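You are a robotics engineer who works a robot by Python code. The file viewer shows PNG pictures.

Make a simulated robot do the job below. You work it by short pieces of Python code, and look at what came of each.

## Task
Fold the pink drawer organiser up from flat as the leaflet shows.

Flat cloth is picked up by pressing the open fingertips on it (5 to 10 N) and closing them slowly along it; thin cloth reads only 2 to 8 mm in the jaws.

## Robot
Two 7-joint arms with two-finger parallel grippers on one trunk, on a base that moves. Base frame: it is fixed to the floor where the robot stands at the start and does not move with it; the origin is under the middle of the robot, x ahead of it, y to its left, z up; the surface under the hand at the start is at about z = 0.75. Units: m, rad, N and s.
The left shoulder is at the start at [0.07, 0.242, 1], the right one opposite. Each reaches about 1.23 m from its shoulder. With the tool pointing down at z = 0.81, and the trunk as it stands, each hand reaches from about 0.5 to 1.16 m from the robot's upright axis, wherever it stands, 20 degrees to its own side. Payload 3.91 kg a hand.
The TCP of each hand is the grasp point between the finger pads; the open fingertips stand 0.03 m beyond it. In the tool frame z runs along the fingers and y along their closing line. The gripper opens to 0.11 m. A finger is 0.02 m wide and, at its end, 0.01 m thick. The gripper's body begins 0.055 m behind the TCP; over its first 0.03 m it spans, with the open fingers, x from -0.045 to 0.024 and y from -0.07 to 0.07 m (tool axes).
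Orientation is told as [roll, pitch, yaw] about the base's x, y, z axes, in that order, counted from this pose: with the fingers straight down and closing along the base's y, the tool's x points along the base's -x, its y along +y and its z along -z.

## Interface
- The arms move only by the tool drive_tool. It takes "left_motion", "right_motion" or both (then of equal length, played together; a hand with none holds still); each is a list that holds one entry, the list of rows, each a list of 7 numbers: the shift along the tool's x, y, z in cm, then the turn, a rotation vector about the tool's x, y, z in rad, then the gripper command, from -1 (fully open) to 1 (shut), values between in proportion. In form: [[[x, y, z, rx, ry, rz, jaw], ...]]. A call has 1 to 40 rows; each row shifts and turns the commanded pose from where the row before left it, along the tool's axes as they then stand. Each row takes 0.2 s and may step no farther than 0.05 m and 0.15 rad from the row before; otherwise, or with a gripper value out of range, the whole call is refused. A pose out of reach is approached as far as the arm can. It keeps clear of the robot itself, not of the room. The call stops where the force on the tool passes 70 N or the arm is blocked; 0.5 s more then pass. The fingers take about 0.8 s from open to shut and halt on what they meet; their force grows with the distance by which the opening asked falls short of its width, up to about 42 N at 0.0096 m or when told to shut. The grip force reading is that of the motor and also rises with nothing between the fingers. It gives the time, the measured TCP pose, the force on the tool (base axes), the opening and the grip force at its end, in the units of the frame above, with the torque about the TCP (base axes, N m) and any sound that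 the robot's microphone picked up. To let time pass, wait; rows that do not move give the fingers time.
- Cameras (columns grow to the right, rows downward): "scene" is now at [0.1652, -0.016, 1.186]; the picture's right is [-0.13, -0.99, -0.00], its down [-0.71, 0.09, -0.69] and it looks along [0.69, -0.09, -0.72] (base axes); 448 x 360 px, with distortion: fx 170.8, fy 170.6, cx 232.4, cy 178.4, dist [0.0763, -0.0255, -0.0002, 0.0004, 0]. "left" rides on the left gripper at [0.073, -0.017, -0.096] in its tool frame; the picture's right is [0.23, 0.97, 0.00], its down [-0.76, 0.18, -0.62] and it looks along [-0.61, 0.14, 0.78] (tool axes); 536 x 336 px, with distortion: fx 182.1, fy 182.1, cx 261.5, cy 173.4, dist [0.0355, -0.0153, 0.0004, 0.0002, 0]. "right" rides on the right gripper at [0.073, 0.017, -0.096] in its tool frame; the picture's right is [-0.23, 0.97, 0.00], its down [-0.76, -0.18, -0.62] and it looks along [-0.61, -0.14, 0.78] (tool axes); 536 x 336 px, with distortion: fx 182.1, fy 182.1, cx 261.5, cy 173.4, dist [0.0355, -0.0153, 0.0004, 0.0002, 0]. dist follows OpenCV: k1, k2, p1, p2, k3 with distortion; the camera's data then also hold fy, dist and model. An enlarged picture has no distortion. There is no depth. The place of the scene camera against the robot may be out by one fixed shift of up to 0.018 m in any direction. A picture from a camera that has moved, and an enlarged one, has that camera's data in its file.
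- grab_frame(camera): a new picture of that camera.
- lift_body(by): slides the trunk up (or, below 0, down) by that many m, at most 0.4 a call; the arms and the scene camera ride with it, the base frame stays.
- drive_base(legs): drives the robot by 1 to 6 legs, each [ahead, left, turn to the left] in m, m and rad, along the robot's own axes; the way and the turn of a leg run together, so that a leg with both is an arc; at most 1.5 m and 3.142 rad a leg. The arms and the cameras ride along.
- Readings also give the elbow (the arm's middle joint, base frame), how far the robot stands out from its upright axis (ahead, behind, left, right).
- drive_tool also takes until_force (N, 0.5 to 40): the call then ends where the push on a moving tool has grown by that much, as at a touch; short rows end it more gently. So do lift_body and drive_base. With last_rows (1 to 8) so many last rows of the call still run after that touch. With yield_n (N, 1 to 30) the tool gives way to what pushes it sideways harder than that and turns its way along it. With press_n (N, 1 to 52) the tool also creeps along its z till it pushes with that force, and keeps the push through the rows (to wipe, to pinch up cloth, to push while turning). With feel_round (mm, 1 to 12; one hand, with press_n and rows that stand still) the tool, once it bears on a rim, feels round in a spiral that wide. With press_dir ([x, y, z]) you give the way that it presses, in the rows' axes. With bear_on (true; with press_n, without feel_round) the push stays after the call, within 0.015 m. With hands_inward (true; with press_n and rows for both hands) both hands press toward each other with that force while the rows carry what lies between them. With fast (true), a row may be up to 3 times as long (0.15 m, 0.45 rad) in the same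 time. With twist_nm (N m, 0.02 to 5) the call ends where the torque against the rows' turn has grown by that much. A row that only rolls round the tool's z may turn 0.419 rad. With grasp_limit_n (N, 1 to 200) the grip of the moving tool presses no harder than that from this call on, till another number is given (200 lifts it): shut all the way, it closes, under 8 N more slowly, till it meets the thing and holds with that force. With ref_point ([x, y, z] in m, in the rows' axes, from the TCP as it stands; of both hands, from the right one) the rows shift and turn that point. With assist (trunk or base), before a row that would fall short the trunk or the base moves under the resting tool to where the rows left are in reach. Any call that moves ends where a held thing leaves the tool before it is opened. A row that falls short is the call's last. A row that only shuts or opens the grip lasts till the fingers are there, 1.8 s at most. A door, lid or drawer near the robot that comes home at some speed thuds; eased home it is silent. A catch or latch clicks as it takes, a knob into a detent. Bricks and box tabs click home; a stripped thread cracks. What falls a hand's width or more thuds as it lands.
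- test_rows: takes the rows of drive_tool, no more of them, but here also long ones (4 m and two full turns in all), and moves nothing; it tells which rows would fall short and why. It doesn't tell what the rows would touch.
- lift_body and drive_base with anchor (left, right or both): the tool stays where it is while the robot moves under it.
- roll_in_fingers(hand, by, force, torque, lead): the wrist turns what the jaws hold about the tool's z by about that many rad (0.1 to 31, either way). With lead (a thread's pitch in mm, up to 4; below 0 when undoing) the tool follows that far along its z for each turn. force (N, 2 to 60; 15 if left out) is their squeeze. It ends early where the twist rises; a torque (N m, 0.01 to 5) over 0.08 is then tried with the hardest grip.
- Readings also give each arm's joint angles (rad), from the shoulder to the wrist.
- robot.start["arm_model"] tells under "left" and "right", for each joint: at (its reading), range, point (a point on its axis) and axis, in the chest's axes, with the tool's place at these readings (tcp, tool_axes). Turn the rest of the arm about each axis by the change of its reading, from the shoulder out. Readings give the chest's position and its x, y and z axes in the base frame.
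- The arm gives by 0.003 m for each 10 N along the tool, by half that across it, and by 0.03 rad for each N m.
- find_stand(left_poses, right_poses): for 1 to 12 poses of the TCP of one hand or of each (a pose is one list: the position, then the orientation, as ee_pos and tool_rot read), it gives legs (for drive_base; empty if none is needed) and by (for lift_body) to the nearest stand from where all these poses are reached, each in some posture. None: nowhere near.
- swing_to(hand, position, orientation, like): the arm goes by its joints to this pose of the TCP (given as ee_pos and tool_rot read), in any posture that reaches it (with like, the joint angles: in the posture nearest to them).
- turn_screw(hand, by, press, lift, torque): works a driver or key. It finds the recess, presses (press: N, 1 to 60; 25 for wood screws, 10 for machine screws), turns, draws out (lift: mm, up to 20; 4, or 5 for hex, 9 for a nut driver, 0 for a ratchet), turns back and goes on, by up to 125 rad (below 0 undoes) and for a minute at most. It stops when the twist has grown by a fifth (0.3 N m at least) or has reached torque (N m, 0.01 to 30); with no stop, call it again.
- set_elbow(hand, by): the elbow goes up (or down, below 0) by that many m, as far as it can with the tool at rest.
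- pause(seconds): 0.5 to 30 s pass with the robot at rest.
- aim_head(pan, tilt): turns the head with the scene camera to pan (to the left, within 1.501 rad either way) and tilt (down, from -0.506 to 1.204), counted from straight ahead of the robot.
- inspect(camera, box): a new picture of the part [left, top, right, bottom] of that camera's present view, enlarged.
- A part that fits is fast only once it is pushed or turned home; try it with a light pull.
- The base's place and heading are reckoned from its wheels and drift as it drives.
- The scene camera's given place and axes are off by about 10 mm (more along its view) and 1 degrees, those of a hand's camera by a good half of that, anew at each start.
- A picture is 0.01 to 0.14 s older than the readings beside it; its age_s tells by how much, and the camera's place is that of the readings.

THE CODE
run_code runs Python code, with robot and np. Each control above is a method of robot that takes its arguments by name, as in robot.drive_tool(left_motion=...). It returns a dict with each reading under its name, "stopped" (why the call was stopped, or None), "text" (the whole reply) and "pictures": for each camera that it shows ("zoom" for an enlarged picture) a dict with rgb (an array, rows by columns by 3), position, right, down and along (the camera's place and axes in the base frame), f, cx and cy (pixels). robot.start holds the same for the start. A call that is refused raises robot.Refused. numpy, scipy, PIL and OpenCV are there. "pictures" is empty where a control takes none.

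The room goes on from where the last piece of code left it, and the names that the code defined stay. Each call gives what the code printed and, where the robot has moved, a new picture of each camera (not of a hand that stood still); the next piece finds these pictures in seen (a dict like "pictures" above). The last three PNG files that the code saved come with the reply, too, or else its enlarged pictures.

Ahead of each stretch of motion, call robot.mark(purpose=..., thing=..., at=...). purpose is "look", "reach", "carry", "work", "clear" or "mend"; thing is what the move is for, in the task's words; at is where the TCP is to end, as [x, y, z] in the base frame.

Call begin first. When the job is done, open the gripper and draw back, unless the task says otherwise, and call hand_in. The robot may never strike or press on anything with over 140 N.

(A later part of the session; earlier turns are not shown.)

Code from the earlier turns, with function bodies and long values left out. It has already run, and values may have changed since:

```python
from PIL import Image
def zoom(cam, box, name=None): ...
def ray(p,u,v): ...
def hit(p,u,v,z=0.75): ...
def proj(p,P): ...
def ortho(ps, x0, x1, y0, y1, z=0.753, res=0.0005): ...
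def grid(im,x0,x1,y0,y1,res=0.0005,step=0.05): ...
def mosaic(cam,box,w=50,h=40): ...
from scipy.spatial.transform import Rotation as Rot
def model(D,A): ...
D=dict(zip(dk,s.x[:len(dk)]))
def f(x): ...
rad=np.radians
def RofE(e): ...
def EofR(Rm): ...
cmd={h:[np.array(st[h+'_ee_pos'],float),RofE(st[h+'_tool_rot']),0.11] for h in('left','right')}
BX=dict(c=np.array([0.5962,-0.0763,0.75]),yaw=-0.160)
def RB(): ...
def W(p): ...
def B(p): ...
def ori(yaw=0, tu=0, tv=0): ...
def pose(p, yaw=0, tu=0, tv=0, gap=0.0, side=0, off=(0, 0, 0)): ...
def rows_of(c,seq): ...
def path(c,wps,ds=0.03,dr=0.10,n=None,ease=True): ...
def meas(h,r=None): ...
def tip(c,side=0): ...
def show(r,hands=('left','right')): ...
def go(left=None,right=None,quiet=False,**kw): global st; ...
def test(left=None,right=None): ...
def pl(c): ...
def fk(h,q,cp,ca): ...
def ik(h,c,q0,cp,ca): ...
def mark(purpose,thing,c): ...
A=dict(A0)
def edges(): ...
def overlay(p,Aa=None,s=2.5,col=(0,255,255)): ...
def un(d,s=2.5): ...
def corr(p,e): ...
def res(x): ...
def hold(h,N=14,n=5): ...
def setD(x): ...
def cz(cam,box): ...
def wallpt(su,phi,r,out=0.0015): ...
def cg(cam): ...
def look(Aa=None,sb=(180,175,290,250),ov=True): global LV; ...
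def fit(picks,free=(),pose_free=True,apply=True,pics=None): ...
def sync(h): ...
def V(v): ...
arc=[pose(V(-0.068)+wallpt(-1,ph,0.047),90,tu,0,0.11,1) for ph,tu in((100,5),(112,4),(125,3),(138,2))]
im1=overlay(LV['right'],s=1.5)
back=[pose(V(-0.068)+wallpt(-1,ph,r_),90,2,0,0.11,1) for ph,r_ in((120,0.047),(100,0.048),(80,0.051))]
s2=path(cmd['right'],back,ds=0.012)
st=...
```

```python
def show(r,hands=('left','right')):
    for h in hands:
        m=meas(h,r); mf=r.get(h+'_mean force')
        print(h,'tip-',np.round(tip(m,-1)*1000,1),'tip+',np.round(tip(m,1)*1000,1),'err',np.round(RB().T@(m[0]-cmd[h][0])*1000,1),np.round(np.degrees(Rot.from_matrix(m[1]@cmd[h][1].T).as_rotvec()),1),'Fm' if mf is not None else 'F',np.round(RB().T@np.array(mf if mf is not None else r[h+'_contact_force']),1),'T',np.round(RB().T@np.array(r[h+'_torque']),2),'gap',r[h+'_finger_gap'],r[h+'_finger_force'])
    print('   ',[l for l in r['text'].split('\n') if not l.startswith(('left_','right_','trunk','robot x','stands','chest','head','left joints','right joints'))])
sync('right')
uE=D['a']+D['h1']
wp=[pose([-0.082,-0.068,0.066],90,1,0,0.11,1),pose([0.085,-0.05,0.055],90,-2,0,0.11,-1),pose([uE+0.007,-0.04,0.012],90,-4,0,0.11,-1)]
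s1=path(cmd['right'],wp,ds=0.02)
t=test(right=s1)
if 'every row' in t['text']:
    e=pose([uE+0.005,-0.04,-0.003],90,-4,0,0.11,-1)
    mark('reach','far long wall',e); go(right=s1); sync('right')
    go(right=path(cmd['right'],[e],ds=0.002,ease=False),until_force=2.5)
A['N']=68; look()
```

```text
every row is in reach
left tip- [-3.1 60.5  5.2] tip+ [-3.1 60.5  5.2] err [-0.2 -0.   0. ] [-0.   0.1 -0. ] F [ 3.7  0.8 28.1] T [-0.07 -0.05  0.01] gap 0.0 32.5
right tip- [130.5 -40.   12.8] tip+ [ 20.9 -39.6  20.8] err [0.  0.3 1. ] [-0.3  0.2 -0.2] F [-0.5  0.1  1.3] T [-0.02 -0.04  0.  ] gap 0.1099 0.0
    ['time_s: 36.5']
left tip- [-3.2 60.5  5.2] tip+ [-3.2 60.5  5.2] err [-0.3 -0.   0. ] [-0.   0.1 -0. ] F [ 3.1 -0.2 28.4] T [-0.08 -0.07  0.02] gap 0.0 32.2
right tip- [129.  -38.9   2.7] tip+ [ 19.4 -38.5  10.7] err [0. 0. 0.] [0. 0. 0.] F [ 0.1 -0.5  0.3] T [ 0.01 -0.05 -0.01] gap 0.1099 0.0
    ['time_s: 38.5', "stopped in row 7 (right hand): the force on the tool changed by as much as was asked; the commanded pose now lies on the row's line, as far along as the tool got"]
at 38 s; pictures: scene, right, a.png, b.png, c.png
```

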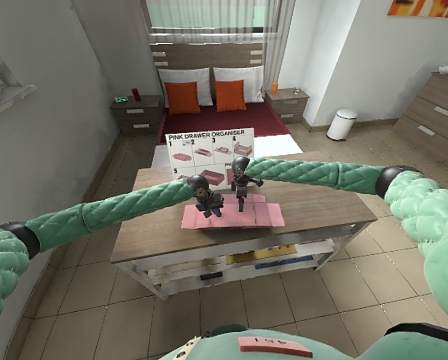

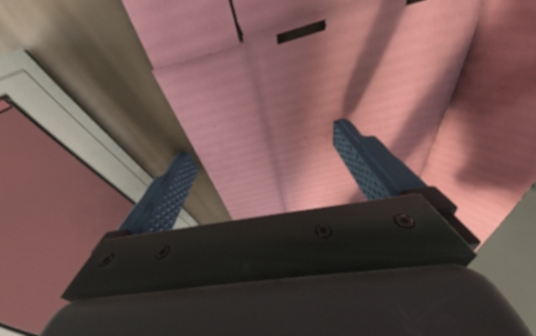

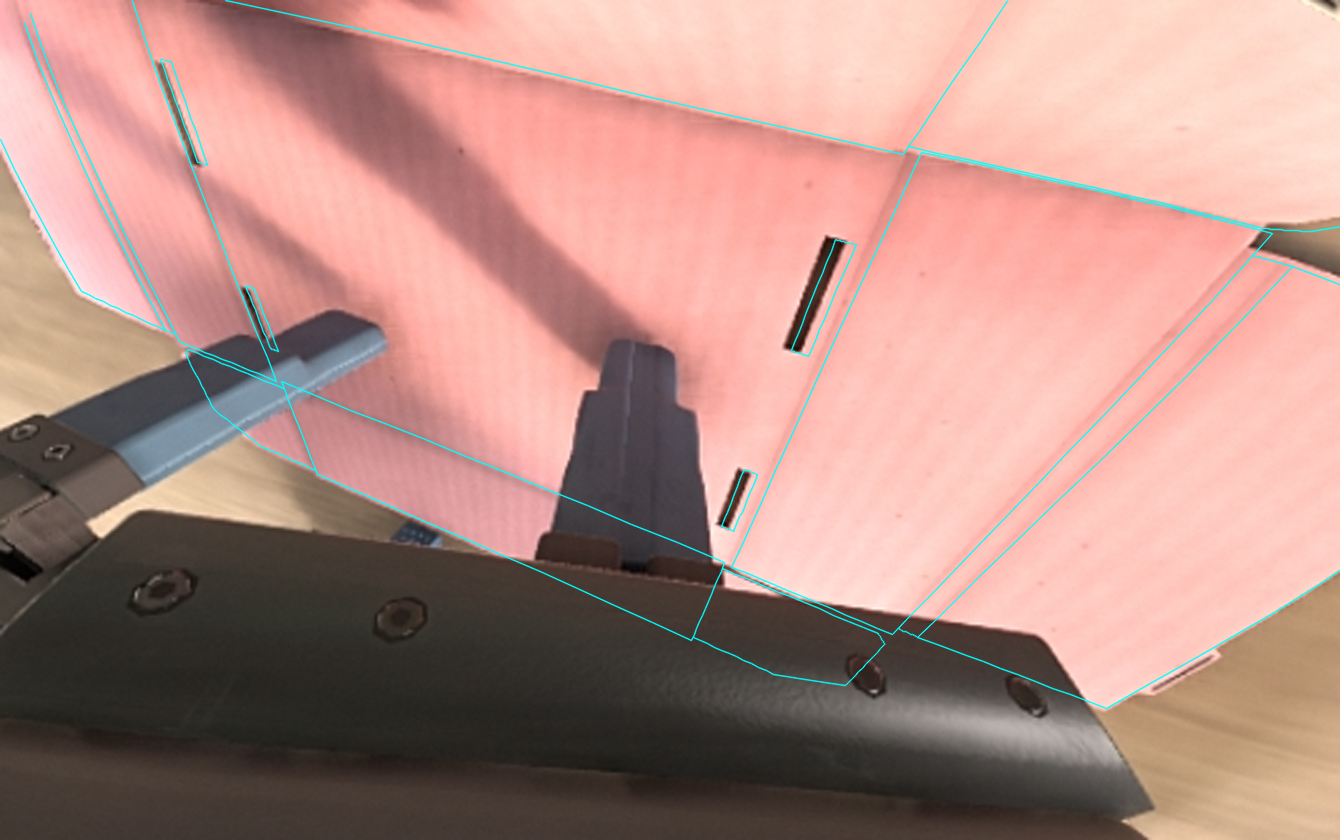

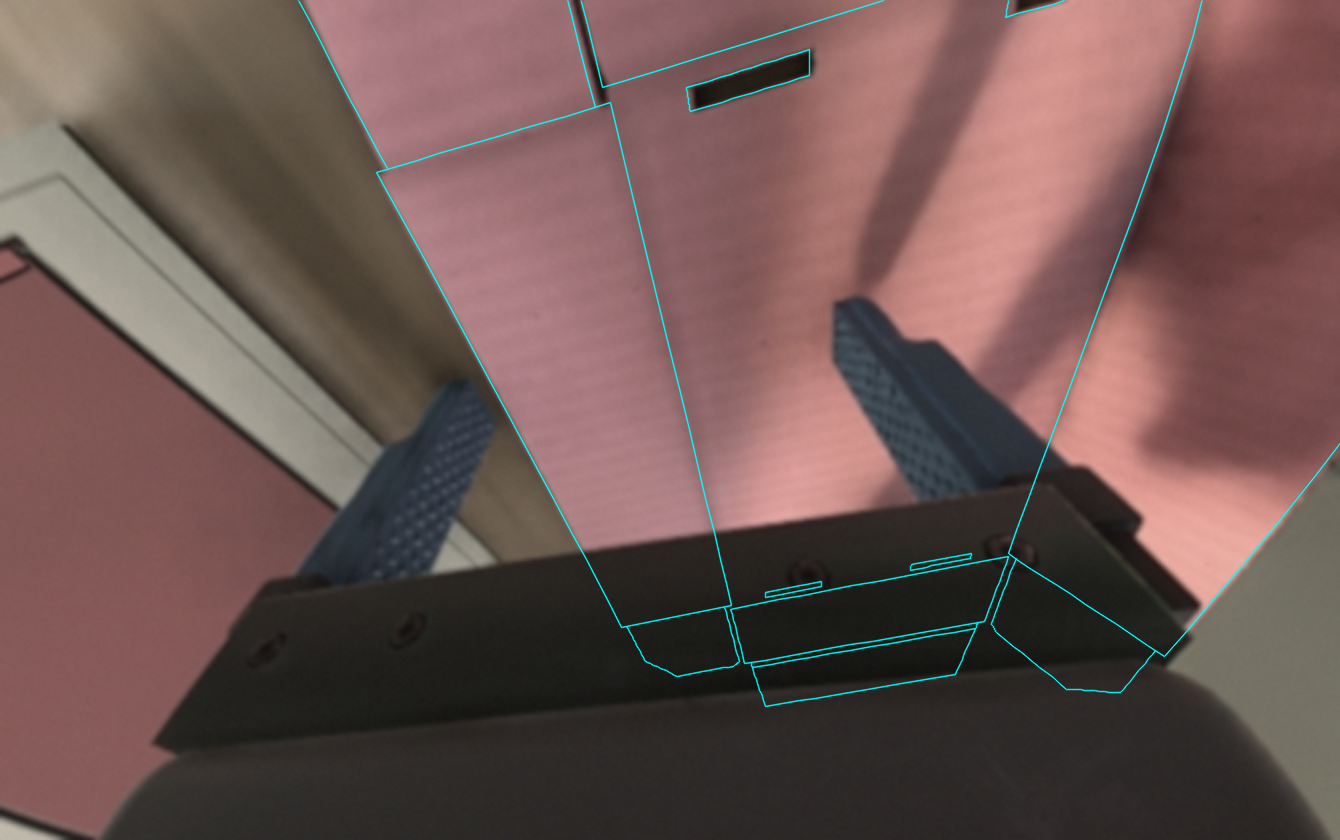

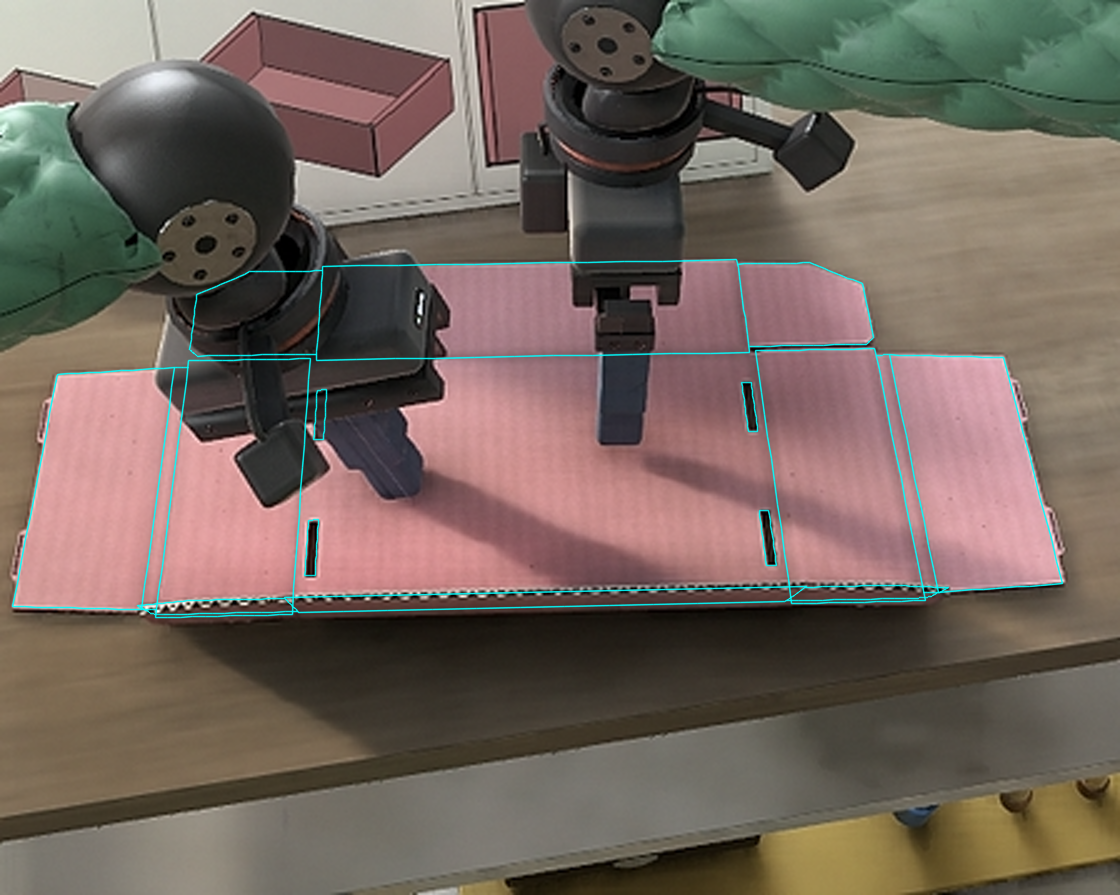

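```python
ZO=0.002
def wallpt(su,phi,r,out=0.0015):
    t=rad(phi); return np.array([su*(D['a']+r*np.cos(t)+out*np.sin(t)),0,ZO+0.0015+r*np.sin(t)-out*np.cos(t)])
def shift(c,d,gap=None): return [c[0]+RB()@np.array(d,float),c[1].copy(),c[2] if gap is None else gap]
def pdir(h,d): return [float(x) for x in cmd[h][1].T@RB()@(np.array(d,float)/np.linalg.norm(d))]
mark('work','far long wall',pose(V(-0.039)+wallpt(1,65,D['h1']),90,-4,0,0.11,-1))
r=go(right=path(cmd['right'],[shift(cmd['right'],[-0.012,0,0])],ds=0.0015,ease=False),until_force=5)
if r['stopped'] and abs(tip(cmd['right'],-1)[0]-uE)<0.004:
    c0=cmd['right']; p0=wallpt(1,0,D['h1'],0.0005)
    phs=[0,1.5,4,8,13,19,26,33,40,47,54,60,65]
    go(right=[shift(c0,wallpt(1,ph,D['h1']-0.001,0.0005)-p0) for ph in phs],press_n=7,press_dir=pdir('right',[-np.cos(rad(25)),0,-np.sin(rad(25))]),bear_on=True)
    A['F']=65
look()
```

```text
left tip- [-3.3 60.5  5.2] tip+ [-3.3 60.5  5.2] err [-0.4 -0.   0. ] [-0.   0.1 -0.1] F [ 2.6 -0.  27.9] T [-0.09 -0.1   0.  ] gap 0.0 32.2
right tip- [123.8 -40.3   3. ] tip+ [ 14.2 -40.1  10.2] err [0. 0. 0.] [0. 0. 0.] F [ 1.1  0.3 -0.1] T [ 0.01 -0.07  0.  ] gap 0.1099 0.1
    ['time_s: 40.5', "stopped in row 8 (right hand): the force on the tool changed by as much as was asked; the commanded pose now lies on the row's line, as far along as the tool got"]
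left tip- [-3.2 61.5  6.5] tip+ [-3.2 61.5  6.5] err [-0.2  1.   1.3] [-0.2  0.2 -0.3] F [-0.  -0.6 29.3] T [-0.09 -0.01 -0.02] gap 0.0 32.4
right tip- [ 71.1 -39.   44.7] tip+ [-38.5 -39.   52.3] err [0. 0. 0.] [0. 0. 0.] F [ 0.2  0.4 -0.5] T [0.02 0.01 0.04] gap 0.1099 0.0
    ['time_s: 43.6']
at 44 s; pictures: scene, right, a.png, b.png, c.png
```

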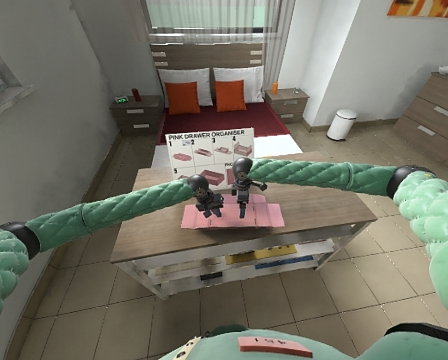

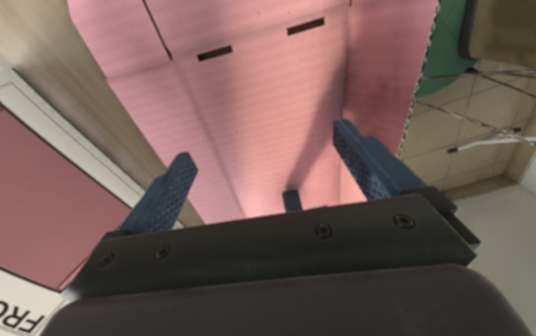

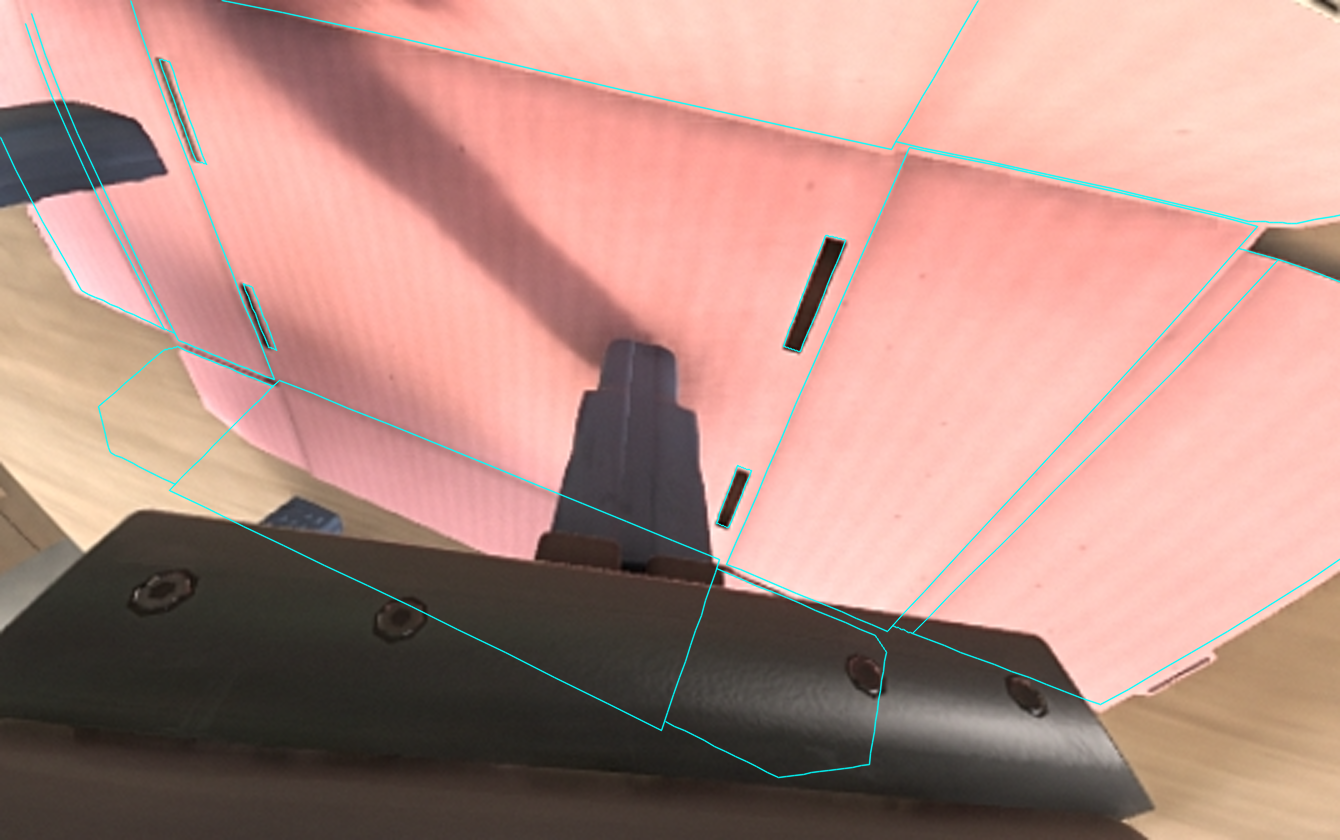

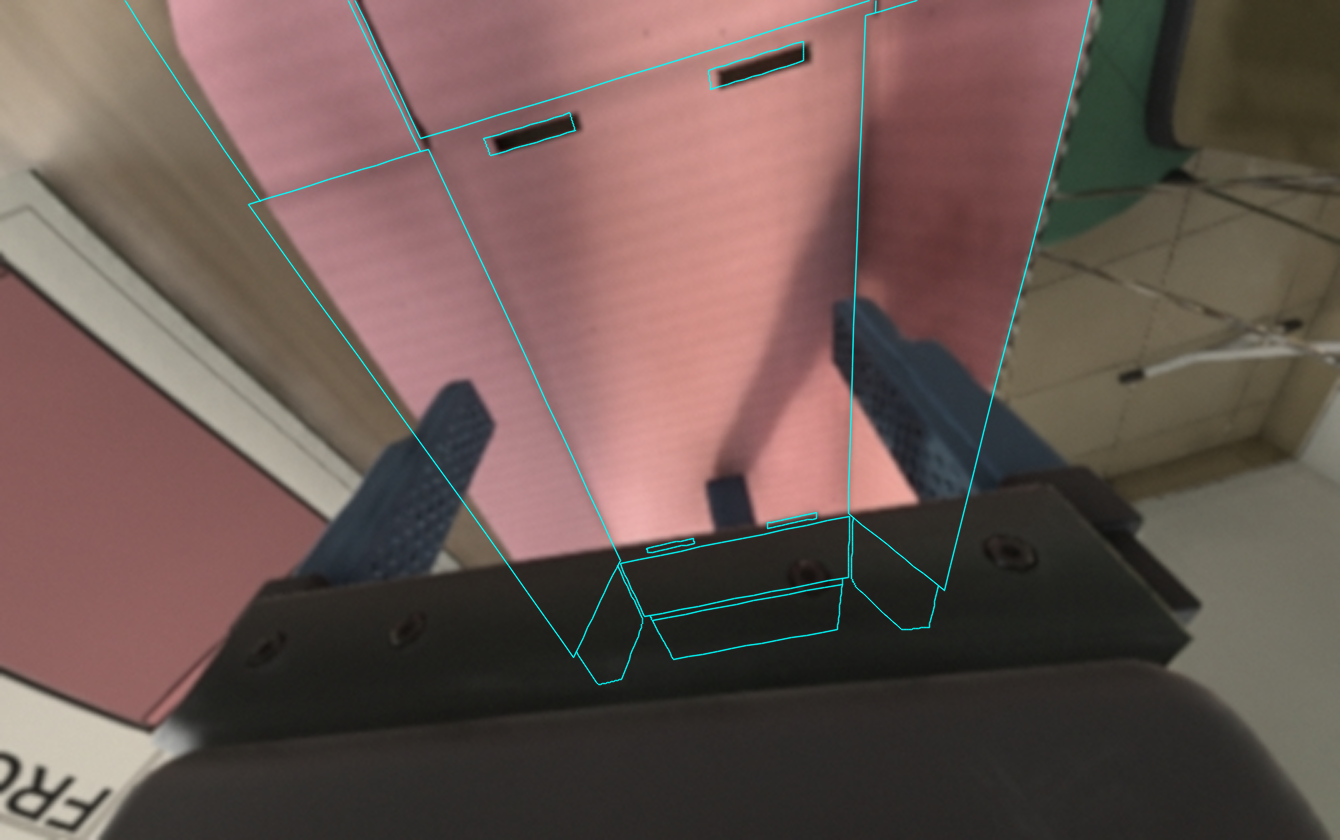

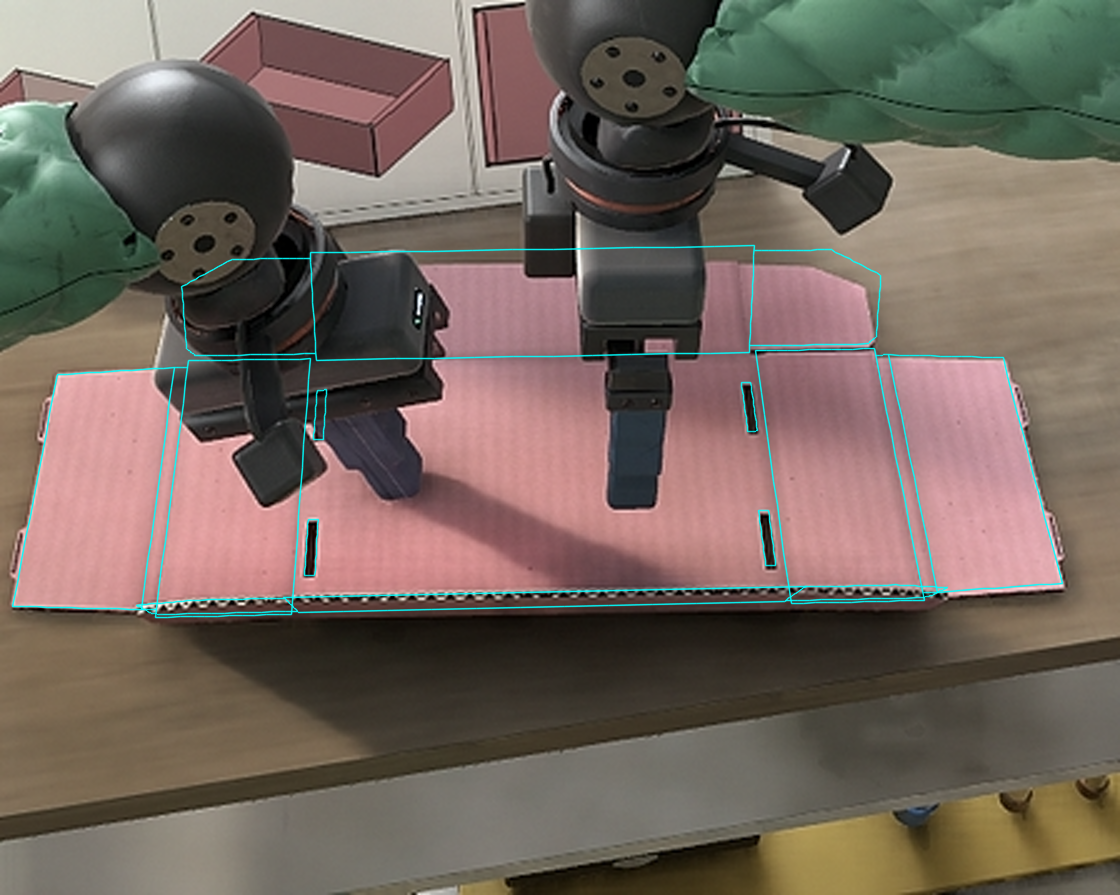

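```python
A['F']=0
def poseC(p,base,psi,tilt,roll,gap,side,cx):
    # pad corner (tool x=cx) of finger `side` at p; tilt>0: pad faces upward; roll about pad normal (tool y); psi about vertical
    Rm=ori(base+psi)@Rot.from_rotvec([rad(tilt)*side,0,0]).as_matrix()@Rot.from_rotvec([0,rad(roll),0]).as_matrix()
    return [W(p)-Rm@np.array([cx,side*gap/2,0.03]),Rm,gap]
def corner(c,side,cx): return B(c[0]+c[1]@np.array([cx,side*c[2]/2,0.03]))
c=poseC([uE,-0.03,0.014],90,12,4,-25,0.11,-1,-0.01)
print([np.round(corner(c,s_,x_)*1000,1) for s_ in(-1,1) for x_ in(-0.01,0.01)],np.round(RB().T@c[1][:,2],2))
wp=[poseC([uE-0.005,-0.03,0.035],90,8,4,0,0.11,-1,-0.01),poseC([uE+0.005,-0.03,0.010],90,12,4,0,0.11,-1,-0.01)]
t=test(right=wp+[c,poseC([uE,-0.03,0.014],90,-4,8,-25,0.11,-1,-0.01),poseC(V(-0.05)+wallpt(1,130,0.046),90,-2,15,-20,0.11,-1,0.01)])
```

```text
[array([123.6, -30. ,  14. ]), array([126.8, -47.9,   5.6]), array([ 16.3, -52.8,  21.7]), array([ 19.5, -70.7,  13.2])] [-0.15  0.4  -0.9 ]
every row is in reach
at 44 s; pictures: scene
```

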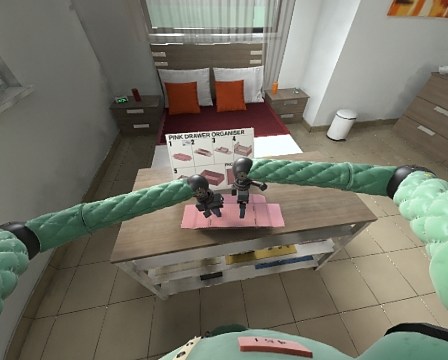

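```python
e=poseC([uE+0.004,-0.03,-0.002],90,12,4,0,0.11,-1,-0.01)
mark('mend','far long wall',e)
go(right=path(cmd['right'],wp,ds=0.018)); sync('right')
go(right=path(cmd['right'],[e],ds=0.002,ease=False),until_force=2.5)
print(corner(cmd['right'],-1,-0.01),corner(cmd['right'],-1,0.01))
r=go(right=path(cmd['right'],[shift(cmd['right'],[-0.010,0,0])],ds=0.0015,ease=False),until_force=4)
a0=corner(cmd['right'],-1,-0.01); print(a0)
if r['stopped'] and abs(a0[0]-uE)<0.004:
    p0=wallpt(1,0,D['h1'],0.0005)
    prof=[(0,12,4,0)]*3+[(1,12,4,0),(3,12,4,-3),(5,12,4,-8),(7,12,4,-14),(9,11,4,-20),(11,8,5,-24),(12,4,6,-26),(12.5,0,7,-26),(13,-4,8,-26)]
    seq=[poseC(a0+wallpt(1,ph,D['h1'],0.0005)-p0,90,ps_,tl,ro,0.11,-1,-0.01) for ph,ps_,tl,ro in prof]
    cmd['right']=[x.copy() if hasattr(x,'copy') else x for x in seq[0]]
    mark('work','far long wall',seq[-1])
    go(right=seq,press_n=7,press_dir=pdir('right',[-1,0,0]),bear_on=True)
    print(corner(cmd['right'],-1,-0.01),corner(cmd['right'],-1,0.01))
    A['F']=12
look()
p=cz('right',[110,100,270,200]); Image.fromarray(overlay(p)).save('a.png')
```

```text
left tip- [-3.2 61.5  6.5] tip+ [-3.2 61.5  6.5] err [-0.2  1.   1.3] [-0.1  0.3 -0.3] F [ 0.3 -0.7 28.6] T [-0.14  0.02 -0.07] gap 0.0 32.2
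right tip- [131.8 -40.7   9.5] tip+ [ 24.5 -63.2  17.9] err [ 1.3 -1.  -0.1] [ 0.5  0.4 -0.2] F [-0.7  0.1  0.1] T [-0.04  0.04  0.02] gap 0.1099 0.1
    ['time_s: 45.2']
left tip- [-3.2 61.5  6.5] tip+ [-3.2 61.5  6.5] err [-0.2  1.   1.3] [-0.2  0.3 -0.2] F [ 1.3 -1.8 29.7] T [-0.12  0.02 -0.01] gap 0.0 32.1
right tip- [127.5 -40.1   2.5] tip+ [ 20.3 -63.4   9.9] err [0. 0. 0.] [0. 0. 0.] F [ 0.7 -0.   1.9] T [ 0.04 -0.1   0.02] gap 0.1099 0.0
    ['time_s: 47.1', "stopped in row 7 (right hand): the force on the tool changed by as much as was asked; the commanded pose now lies on the row's line, as far along as the tool got"]
[ 0.12537983 -0.03035278  0.00242463] [ 0.12962442 -0.04989708  0.00248463]
left tip- [-3.2 61.5  6.5] tip+ [-3.2 61.5  6.5] err [-0.2  1.   1.3] [-0.2  0.3 -0.3] F [-0.1 -0.8 29.1] T [-0.15  0.07 -0.01] gap 0.0 32.8
right tip- [124.2 -39.    2.5] tip+ [ 17.  -62.2   9.7] err [0. 0. 0.] [0. 0. 0.] F [0.5 0.3 1. ] T [ 0.05 -0.1  -0.01] gap 0.1099 0.0
    ['time_s: 48.9', "stopped in row 6 (right hand): the force on the tool changed by as much as was asked; the commanded pose now lies on the row's line, as far along as the tool got"]
[ 0.1221086  -0.02917401  0.00243037]
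left tip- [-3.  60.4  6.7] tip+ [-3.  60.4  6.7] err [ 0.1 -0.2  1.6] [ 0.1  0.4 -0.3] F [-2.5  1.8 27.5] T [-0.03  0.07 -0.05] gap 0.0 32.4
right tip- [113.8 -37.6  12.3] tip+ [  5.1 -30.3  26.8] err [0. 0. 0.] [0. 0. 0.] F [ 0.4 -0.7 -0.6] T [-0.01 -0.04  0.01] gap 0.1099 0.1
    ['time_s: 51.6']
[ 0.11506123 -0.02865015  0.01661981] [ 0.11270284 -0.04653024  0.00797457]
at 52 s; pictures: scene, right, b.png, c.png, a.png
```

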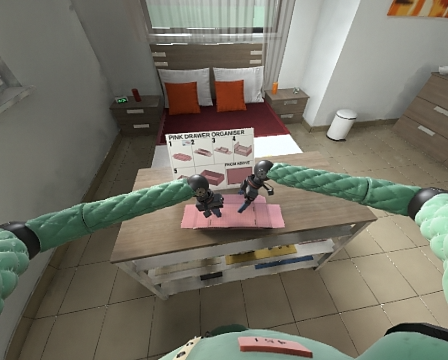

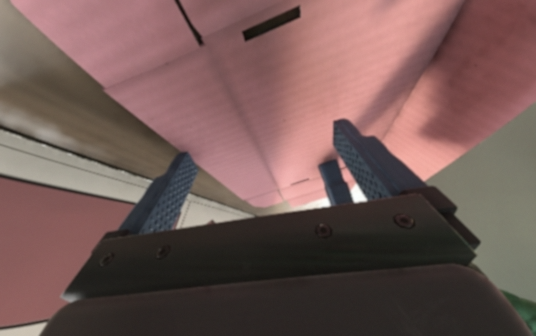

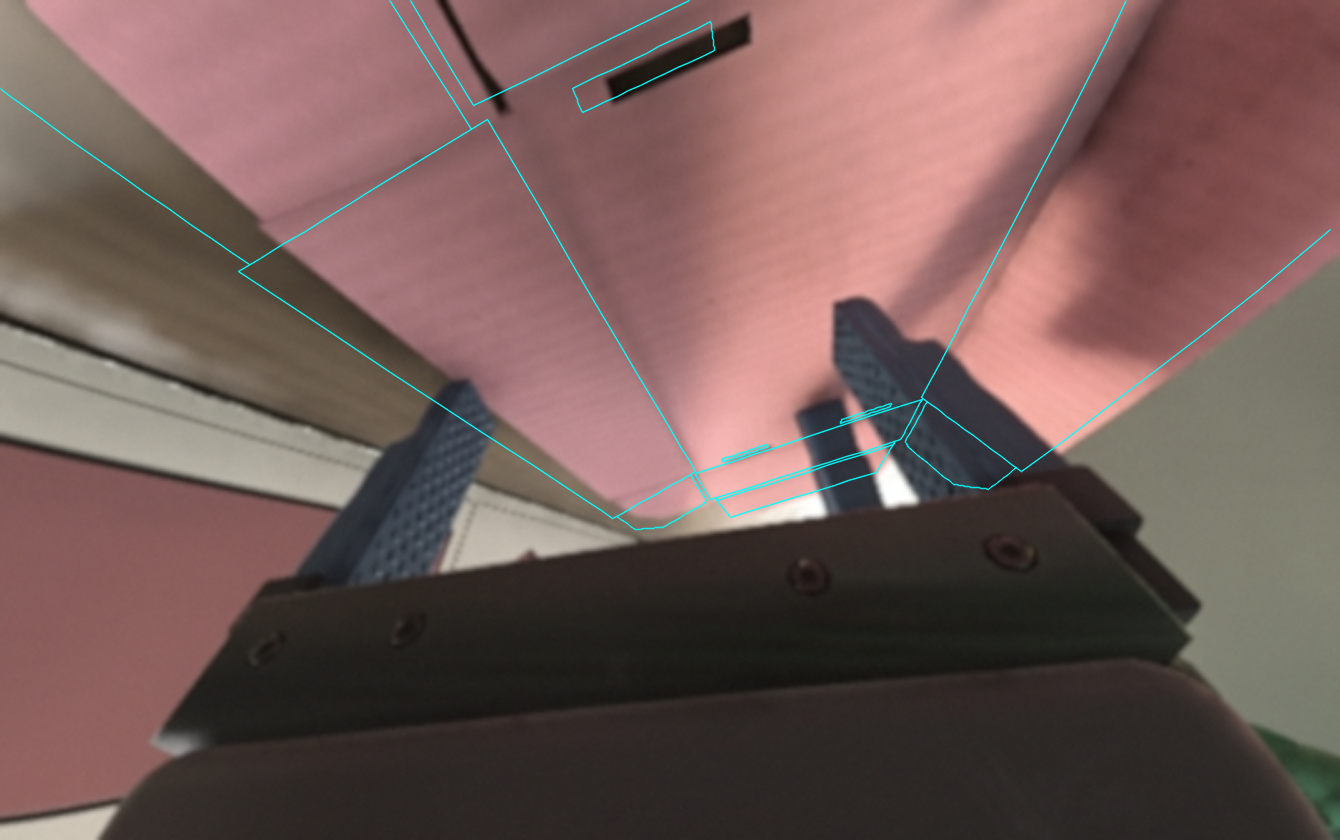

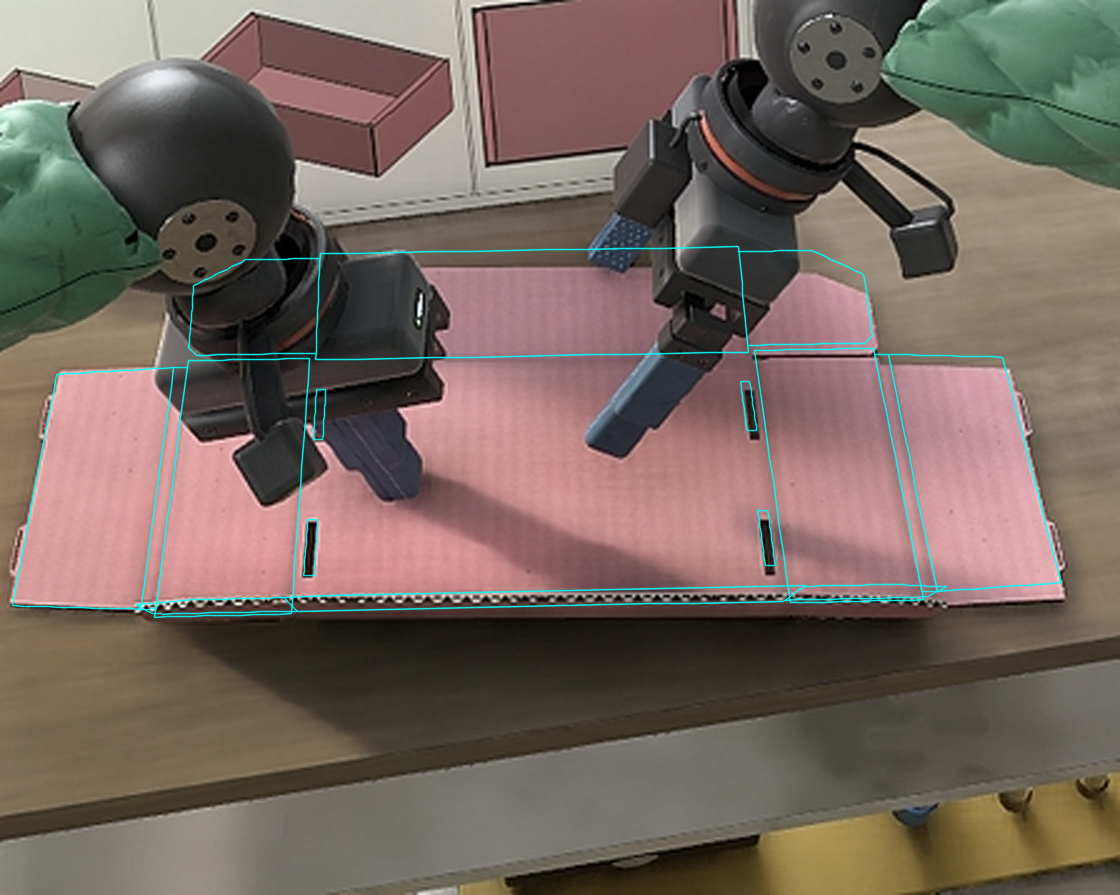

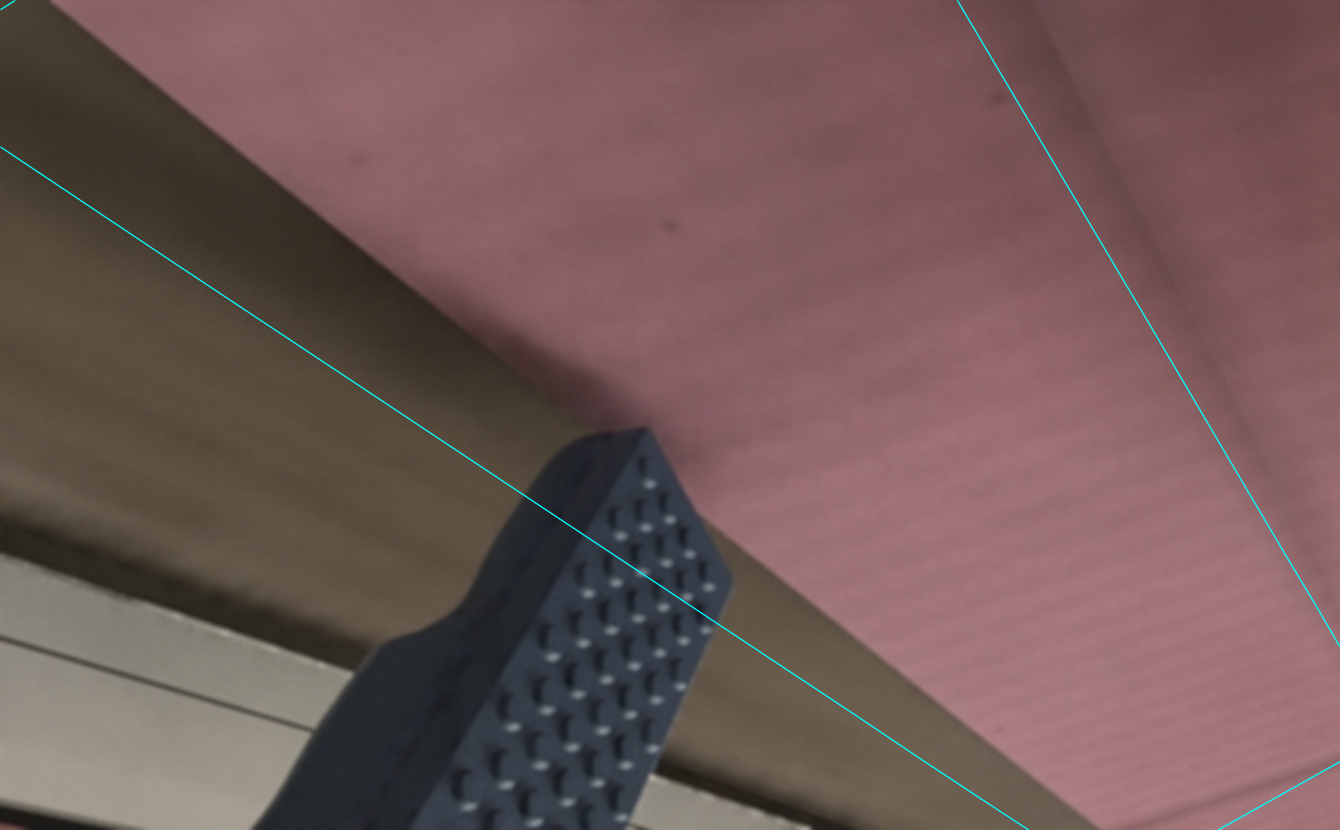

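```python
A['F']=0
fit(dict(right=dict(FRo0=(606,79),FRo1=(614,103),FRo2=(750,41),FRo3=(749,13),FRw=(258,226)),scene=dict(NLi=(10,604),FLi=(57,373),NRi=(1063,598),FRi=(1008,368),NLw=(283,601),NRw=(805,599))),free=['N'])
def topN(ph,v,dz=0): return V(v)+wallpt(-1,ph,D['h1']+0.001,0)+[0,0,0.0035+dz]
Lw=[pose([-0.008,0.06,0.04],-3,0,-20),pose([-0.05,0.055,0.076],0,0,-20),pose(topN(67,0.05,0.008),0,0,-20)]
La=[pose(topN(ph,0.05),0,0,-20) for ph in(66,58,48,38)]
Rw=[pose([uE+0.009,-0.06,0.026],90,-20,0,0.11,-1)]
sync('left'); sync('right')
sl=path(cmd['left'],Lw,ds=0.018); sr=path(cmd['right'],Rw,n=len(sl)); sl2=path(Lw[-1],La,ds=0.006)
t=test(sl+sl2,sr)
if 'every row' in t['text']:
    mark('reach','near long wall',Lw[-1]); go(sl,sr); sync('left'); sync('right')
    mark('work','near long wall',La[-1]); sl2=path(cmd['left'],La,ds=0.006); go(left=sl2+[sl2[-1]]*2,until_force=8)
look()
```

```text
shift mm [-4.6  2. ] dyaw -1.0 {'N': 69.4} res [-0.3 -0.8 -0.4 -0.5 -1.   0.2 -1.3 -0.1  3.3 -2.8 -1.2  0.9 -0.5  0.7 -0.9  0.7 -0.9  1.  -2.1  0.2 -1.7 -0.2]
every row is in reach
left tip- [-89.8  50.5  56.5] tip+ [-89.8  50.5  56.5] err [ -0.8   0.6 -12.3] [-0.   0.1 -0.1] F [-0.1 -0.3 -0.8] T [0.02 0.05 0.02] gap 0.0 32.0
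right tip- [133.3 -58.9  26.1] tip+ [ 30.  -59.1  63.6] err [0.7 0.9 0. ] [ 0.1 -0.1  0.1] F [ 0.4 -0.1  0.6] T [ 0.   -0.02  0.04] gap 0.1099 0.1
    ['time_s: 54.3']
left tip- [-112.5   49.4   41.9] tip+ [-112.5   49.4   41.9] err [-0.2 -0.6 -1.1] [-0.   0.1 -0.1] Fm [-0.5  0.   1.3] T [-0.01  0.05 -0.02] gap 0.0 32.1
right tip- [133.3 -58.9  25.9] tip+ [ 30.  -59.1  63.4] err [ 0.   0.  -0.2] [0. 0. 0.] Fm [-0.1  0.6 -0.1] T [ 0.   -0.01  0.01] gap 0.1099 0.0
    ['time_s: 56.4']
at 56 s; pictures: scene, right, left, a.png, b.png, c.png
```

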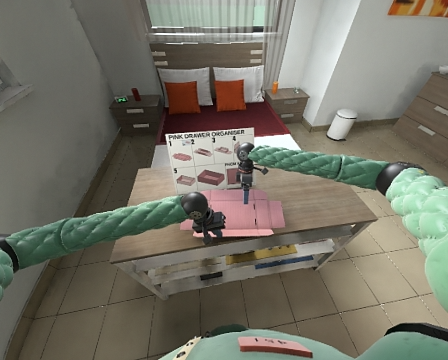

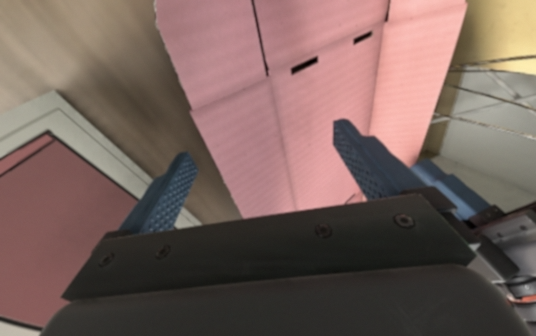

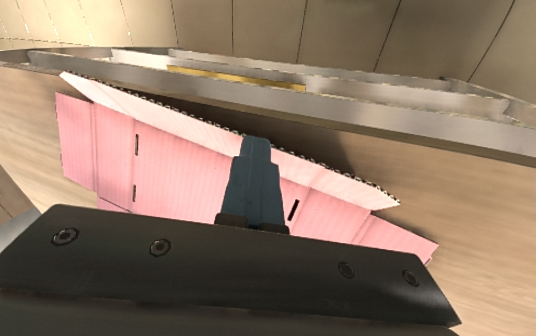

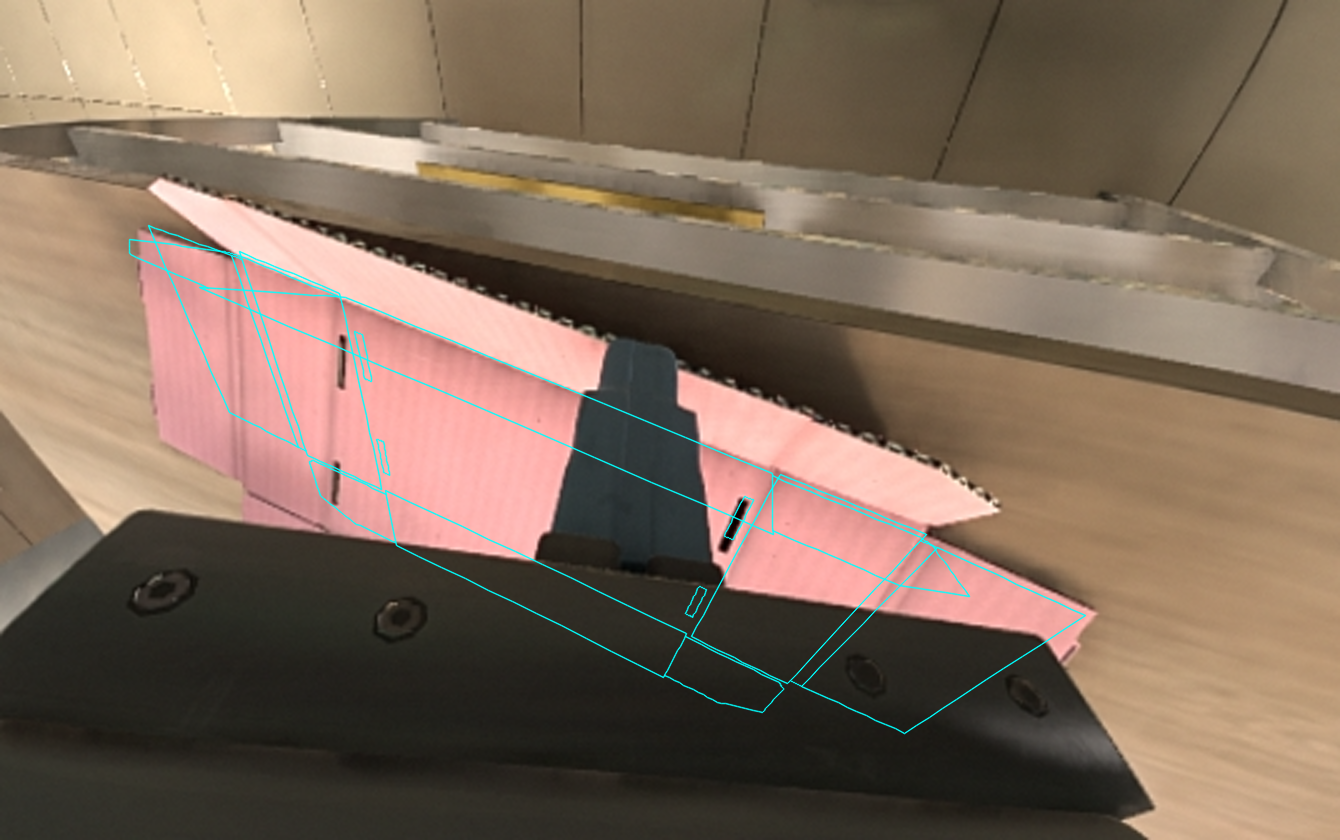

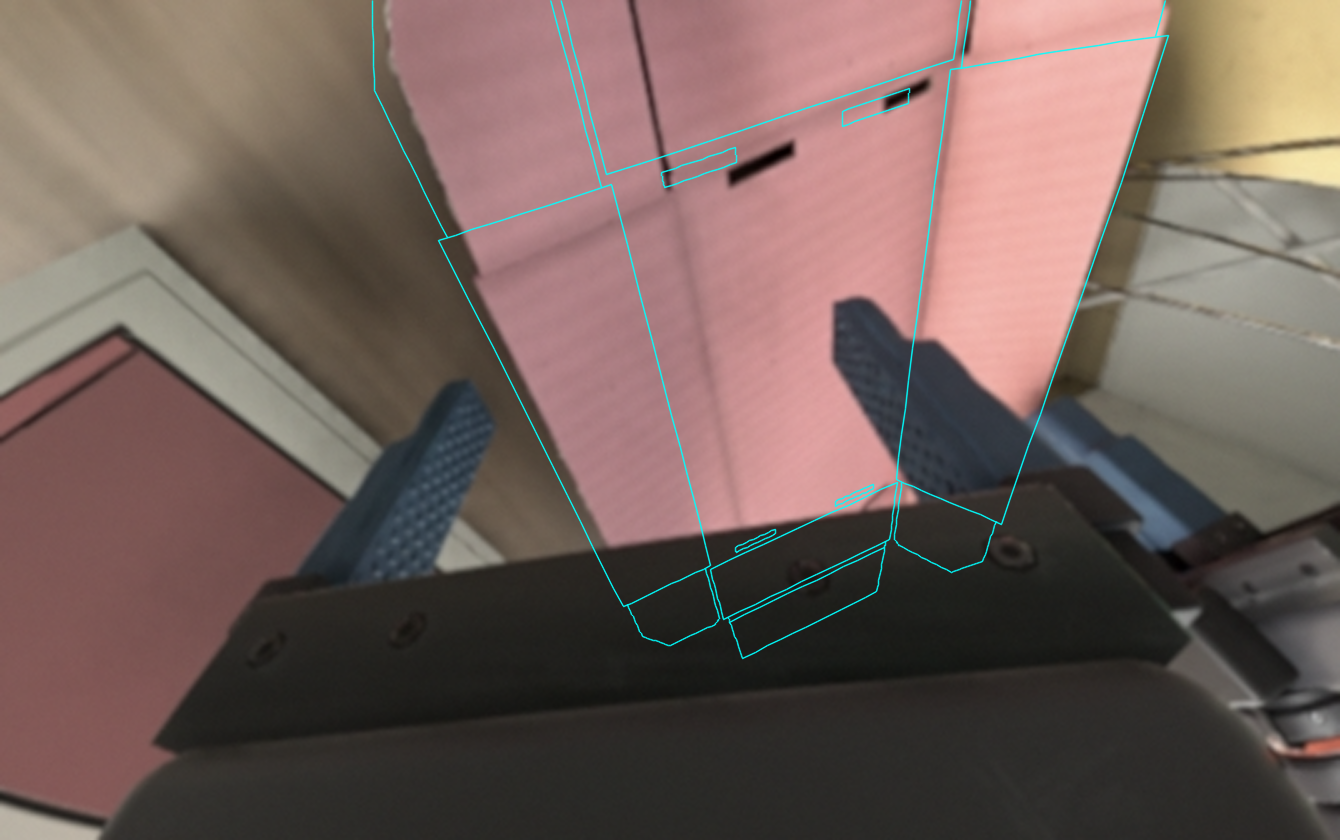

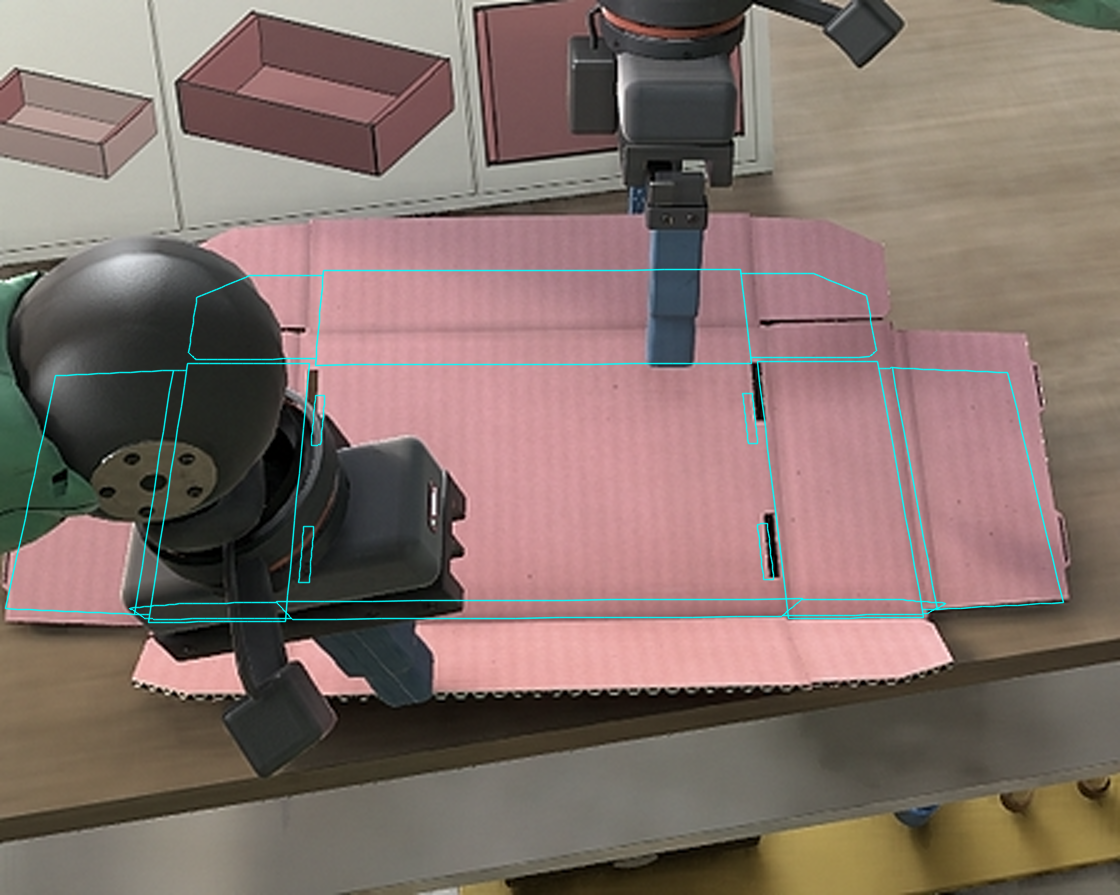

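```python
model0=model
def model(D,A):
    P=model0(D,A); T=A.get('T',0); S=A.get('S',0)
    if T:
        o=np.array([-D['a'],0,0]); Rm=Rot.from_rotvec([0,-rad(T),0]).as_matrix(); P={k:o+Rm@(v-o) for k,v in P.items()}
    return P
A['T']=15
fit(dict(right=dict(FRo0=(726,172),FRo1=(729,188),FRo2=(795,154),FRo3=(794,139),NRo3=(884,100),NRo2=(883,113),NRo1=(930,88),NRo0=(931,77),FRw=(477,277),NRw=(1164,36)),
 left=dict(FRi=(160,438),NRi=(138,231),NLi=(1097,613),NLe2=(998,506),NRe2=(152,184),NLo0=(749,500),NLo3=(726,553)),
 scene=dict(FLw=(312,220),FRw=(751,213),FRi=(1026,334),NRi=(1070,597),NLi=(6,620),NRe2=(953,661),NLe2=(133,682))),free=['N','T','F','L','R'])
print(model(D,A)['FRw']); show(st)
# leaflet plane in the corrected frame
p=LV['scene']; b1_=hit(p,*un({0:(771,172)})[0],z=BX['c'][2]); b0_=hit(p,*un({0:(0,263)})[0],z=BX['c'][2]); print(b0_,b1_,B(b0_),B(b1_))
```

```text
shift mm [-2.8 -1.2] dyaw 0.87 {'N': 55.6, 'T': 18.6, 'F': -2.2, 'L': 2.0, 'R': 0.4} res [  0.8  -0.9   0.5  -0.1  -0.4   0.9  -0.3  -0.1  -2.7  -0.4  -2.6   0.9  -3.3   2.   -3.1   0.2  -0.1  -0.5  -3.  -10.   -2.7  -0.8   1.4  -2.6   0.8  -0.9
   0.5   0.4  -1.8  -0.5   0.7  -1.7   0.5  -1.6  -0.1  -0.5   0.5  -0.2   0.8  -0.2  -0.3   0.8  -0.   -0.    0.2   0.2   0.2  -0.8]
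[ 0.11441738 -0.10522016  0.05836091]
left tip- [-109.1   52.7   41.9] tip+ [-109.1   52.7   41.9] err [-0.2 -0.6 -1.1] [-0.   0.1 -0.1] Fm [-0.5  0.   1.3] T [-0.01  0.05 -0.02] gap 0.0 32.1
right tip- [135.1 -59.4  25.9] tip+ [ 31.7 -58.1  63.4] err [ 0.   0.  -0.2] [0. 0. 0.] Fm [-0.1  0.6 -0.1] T [ 0.   -0.01  0.01] gap 0.1099 0.0
    ['time_s: 56.4']
[0.74970855 0.18677094 0.74767773] [ 0.76231117 -0.21556912  0.74767773] [0.13789951 0.26884136 0.        ] [ 0.19251056 -0.12997437  0.        ]
at 56 s; pictures: none, as the robot has not moved
```

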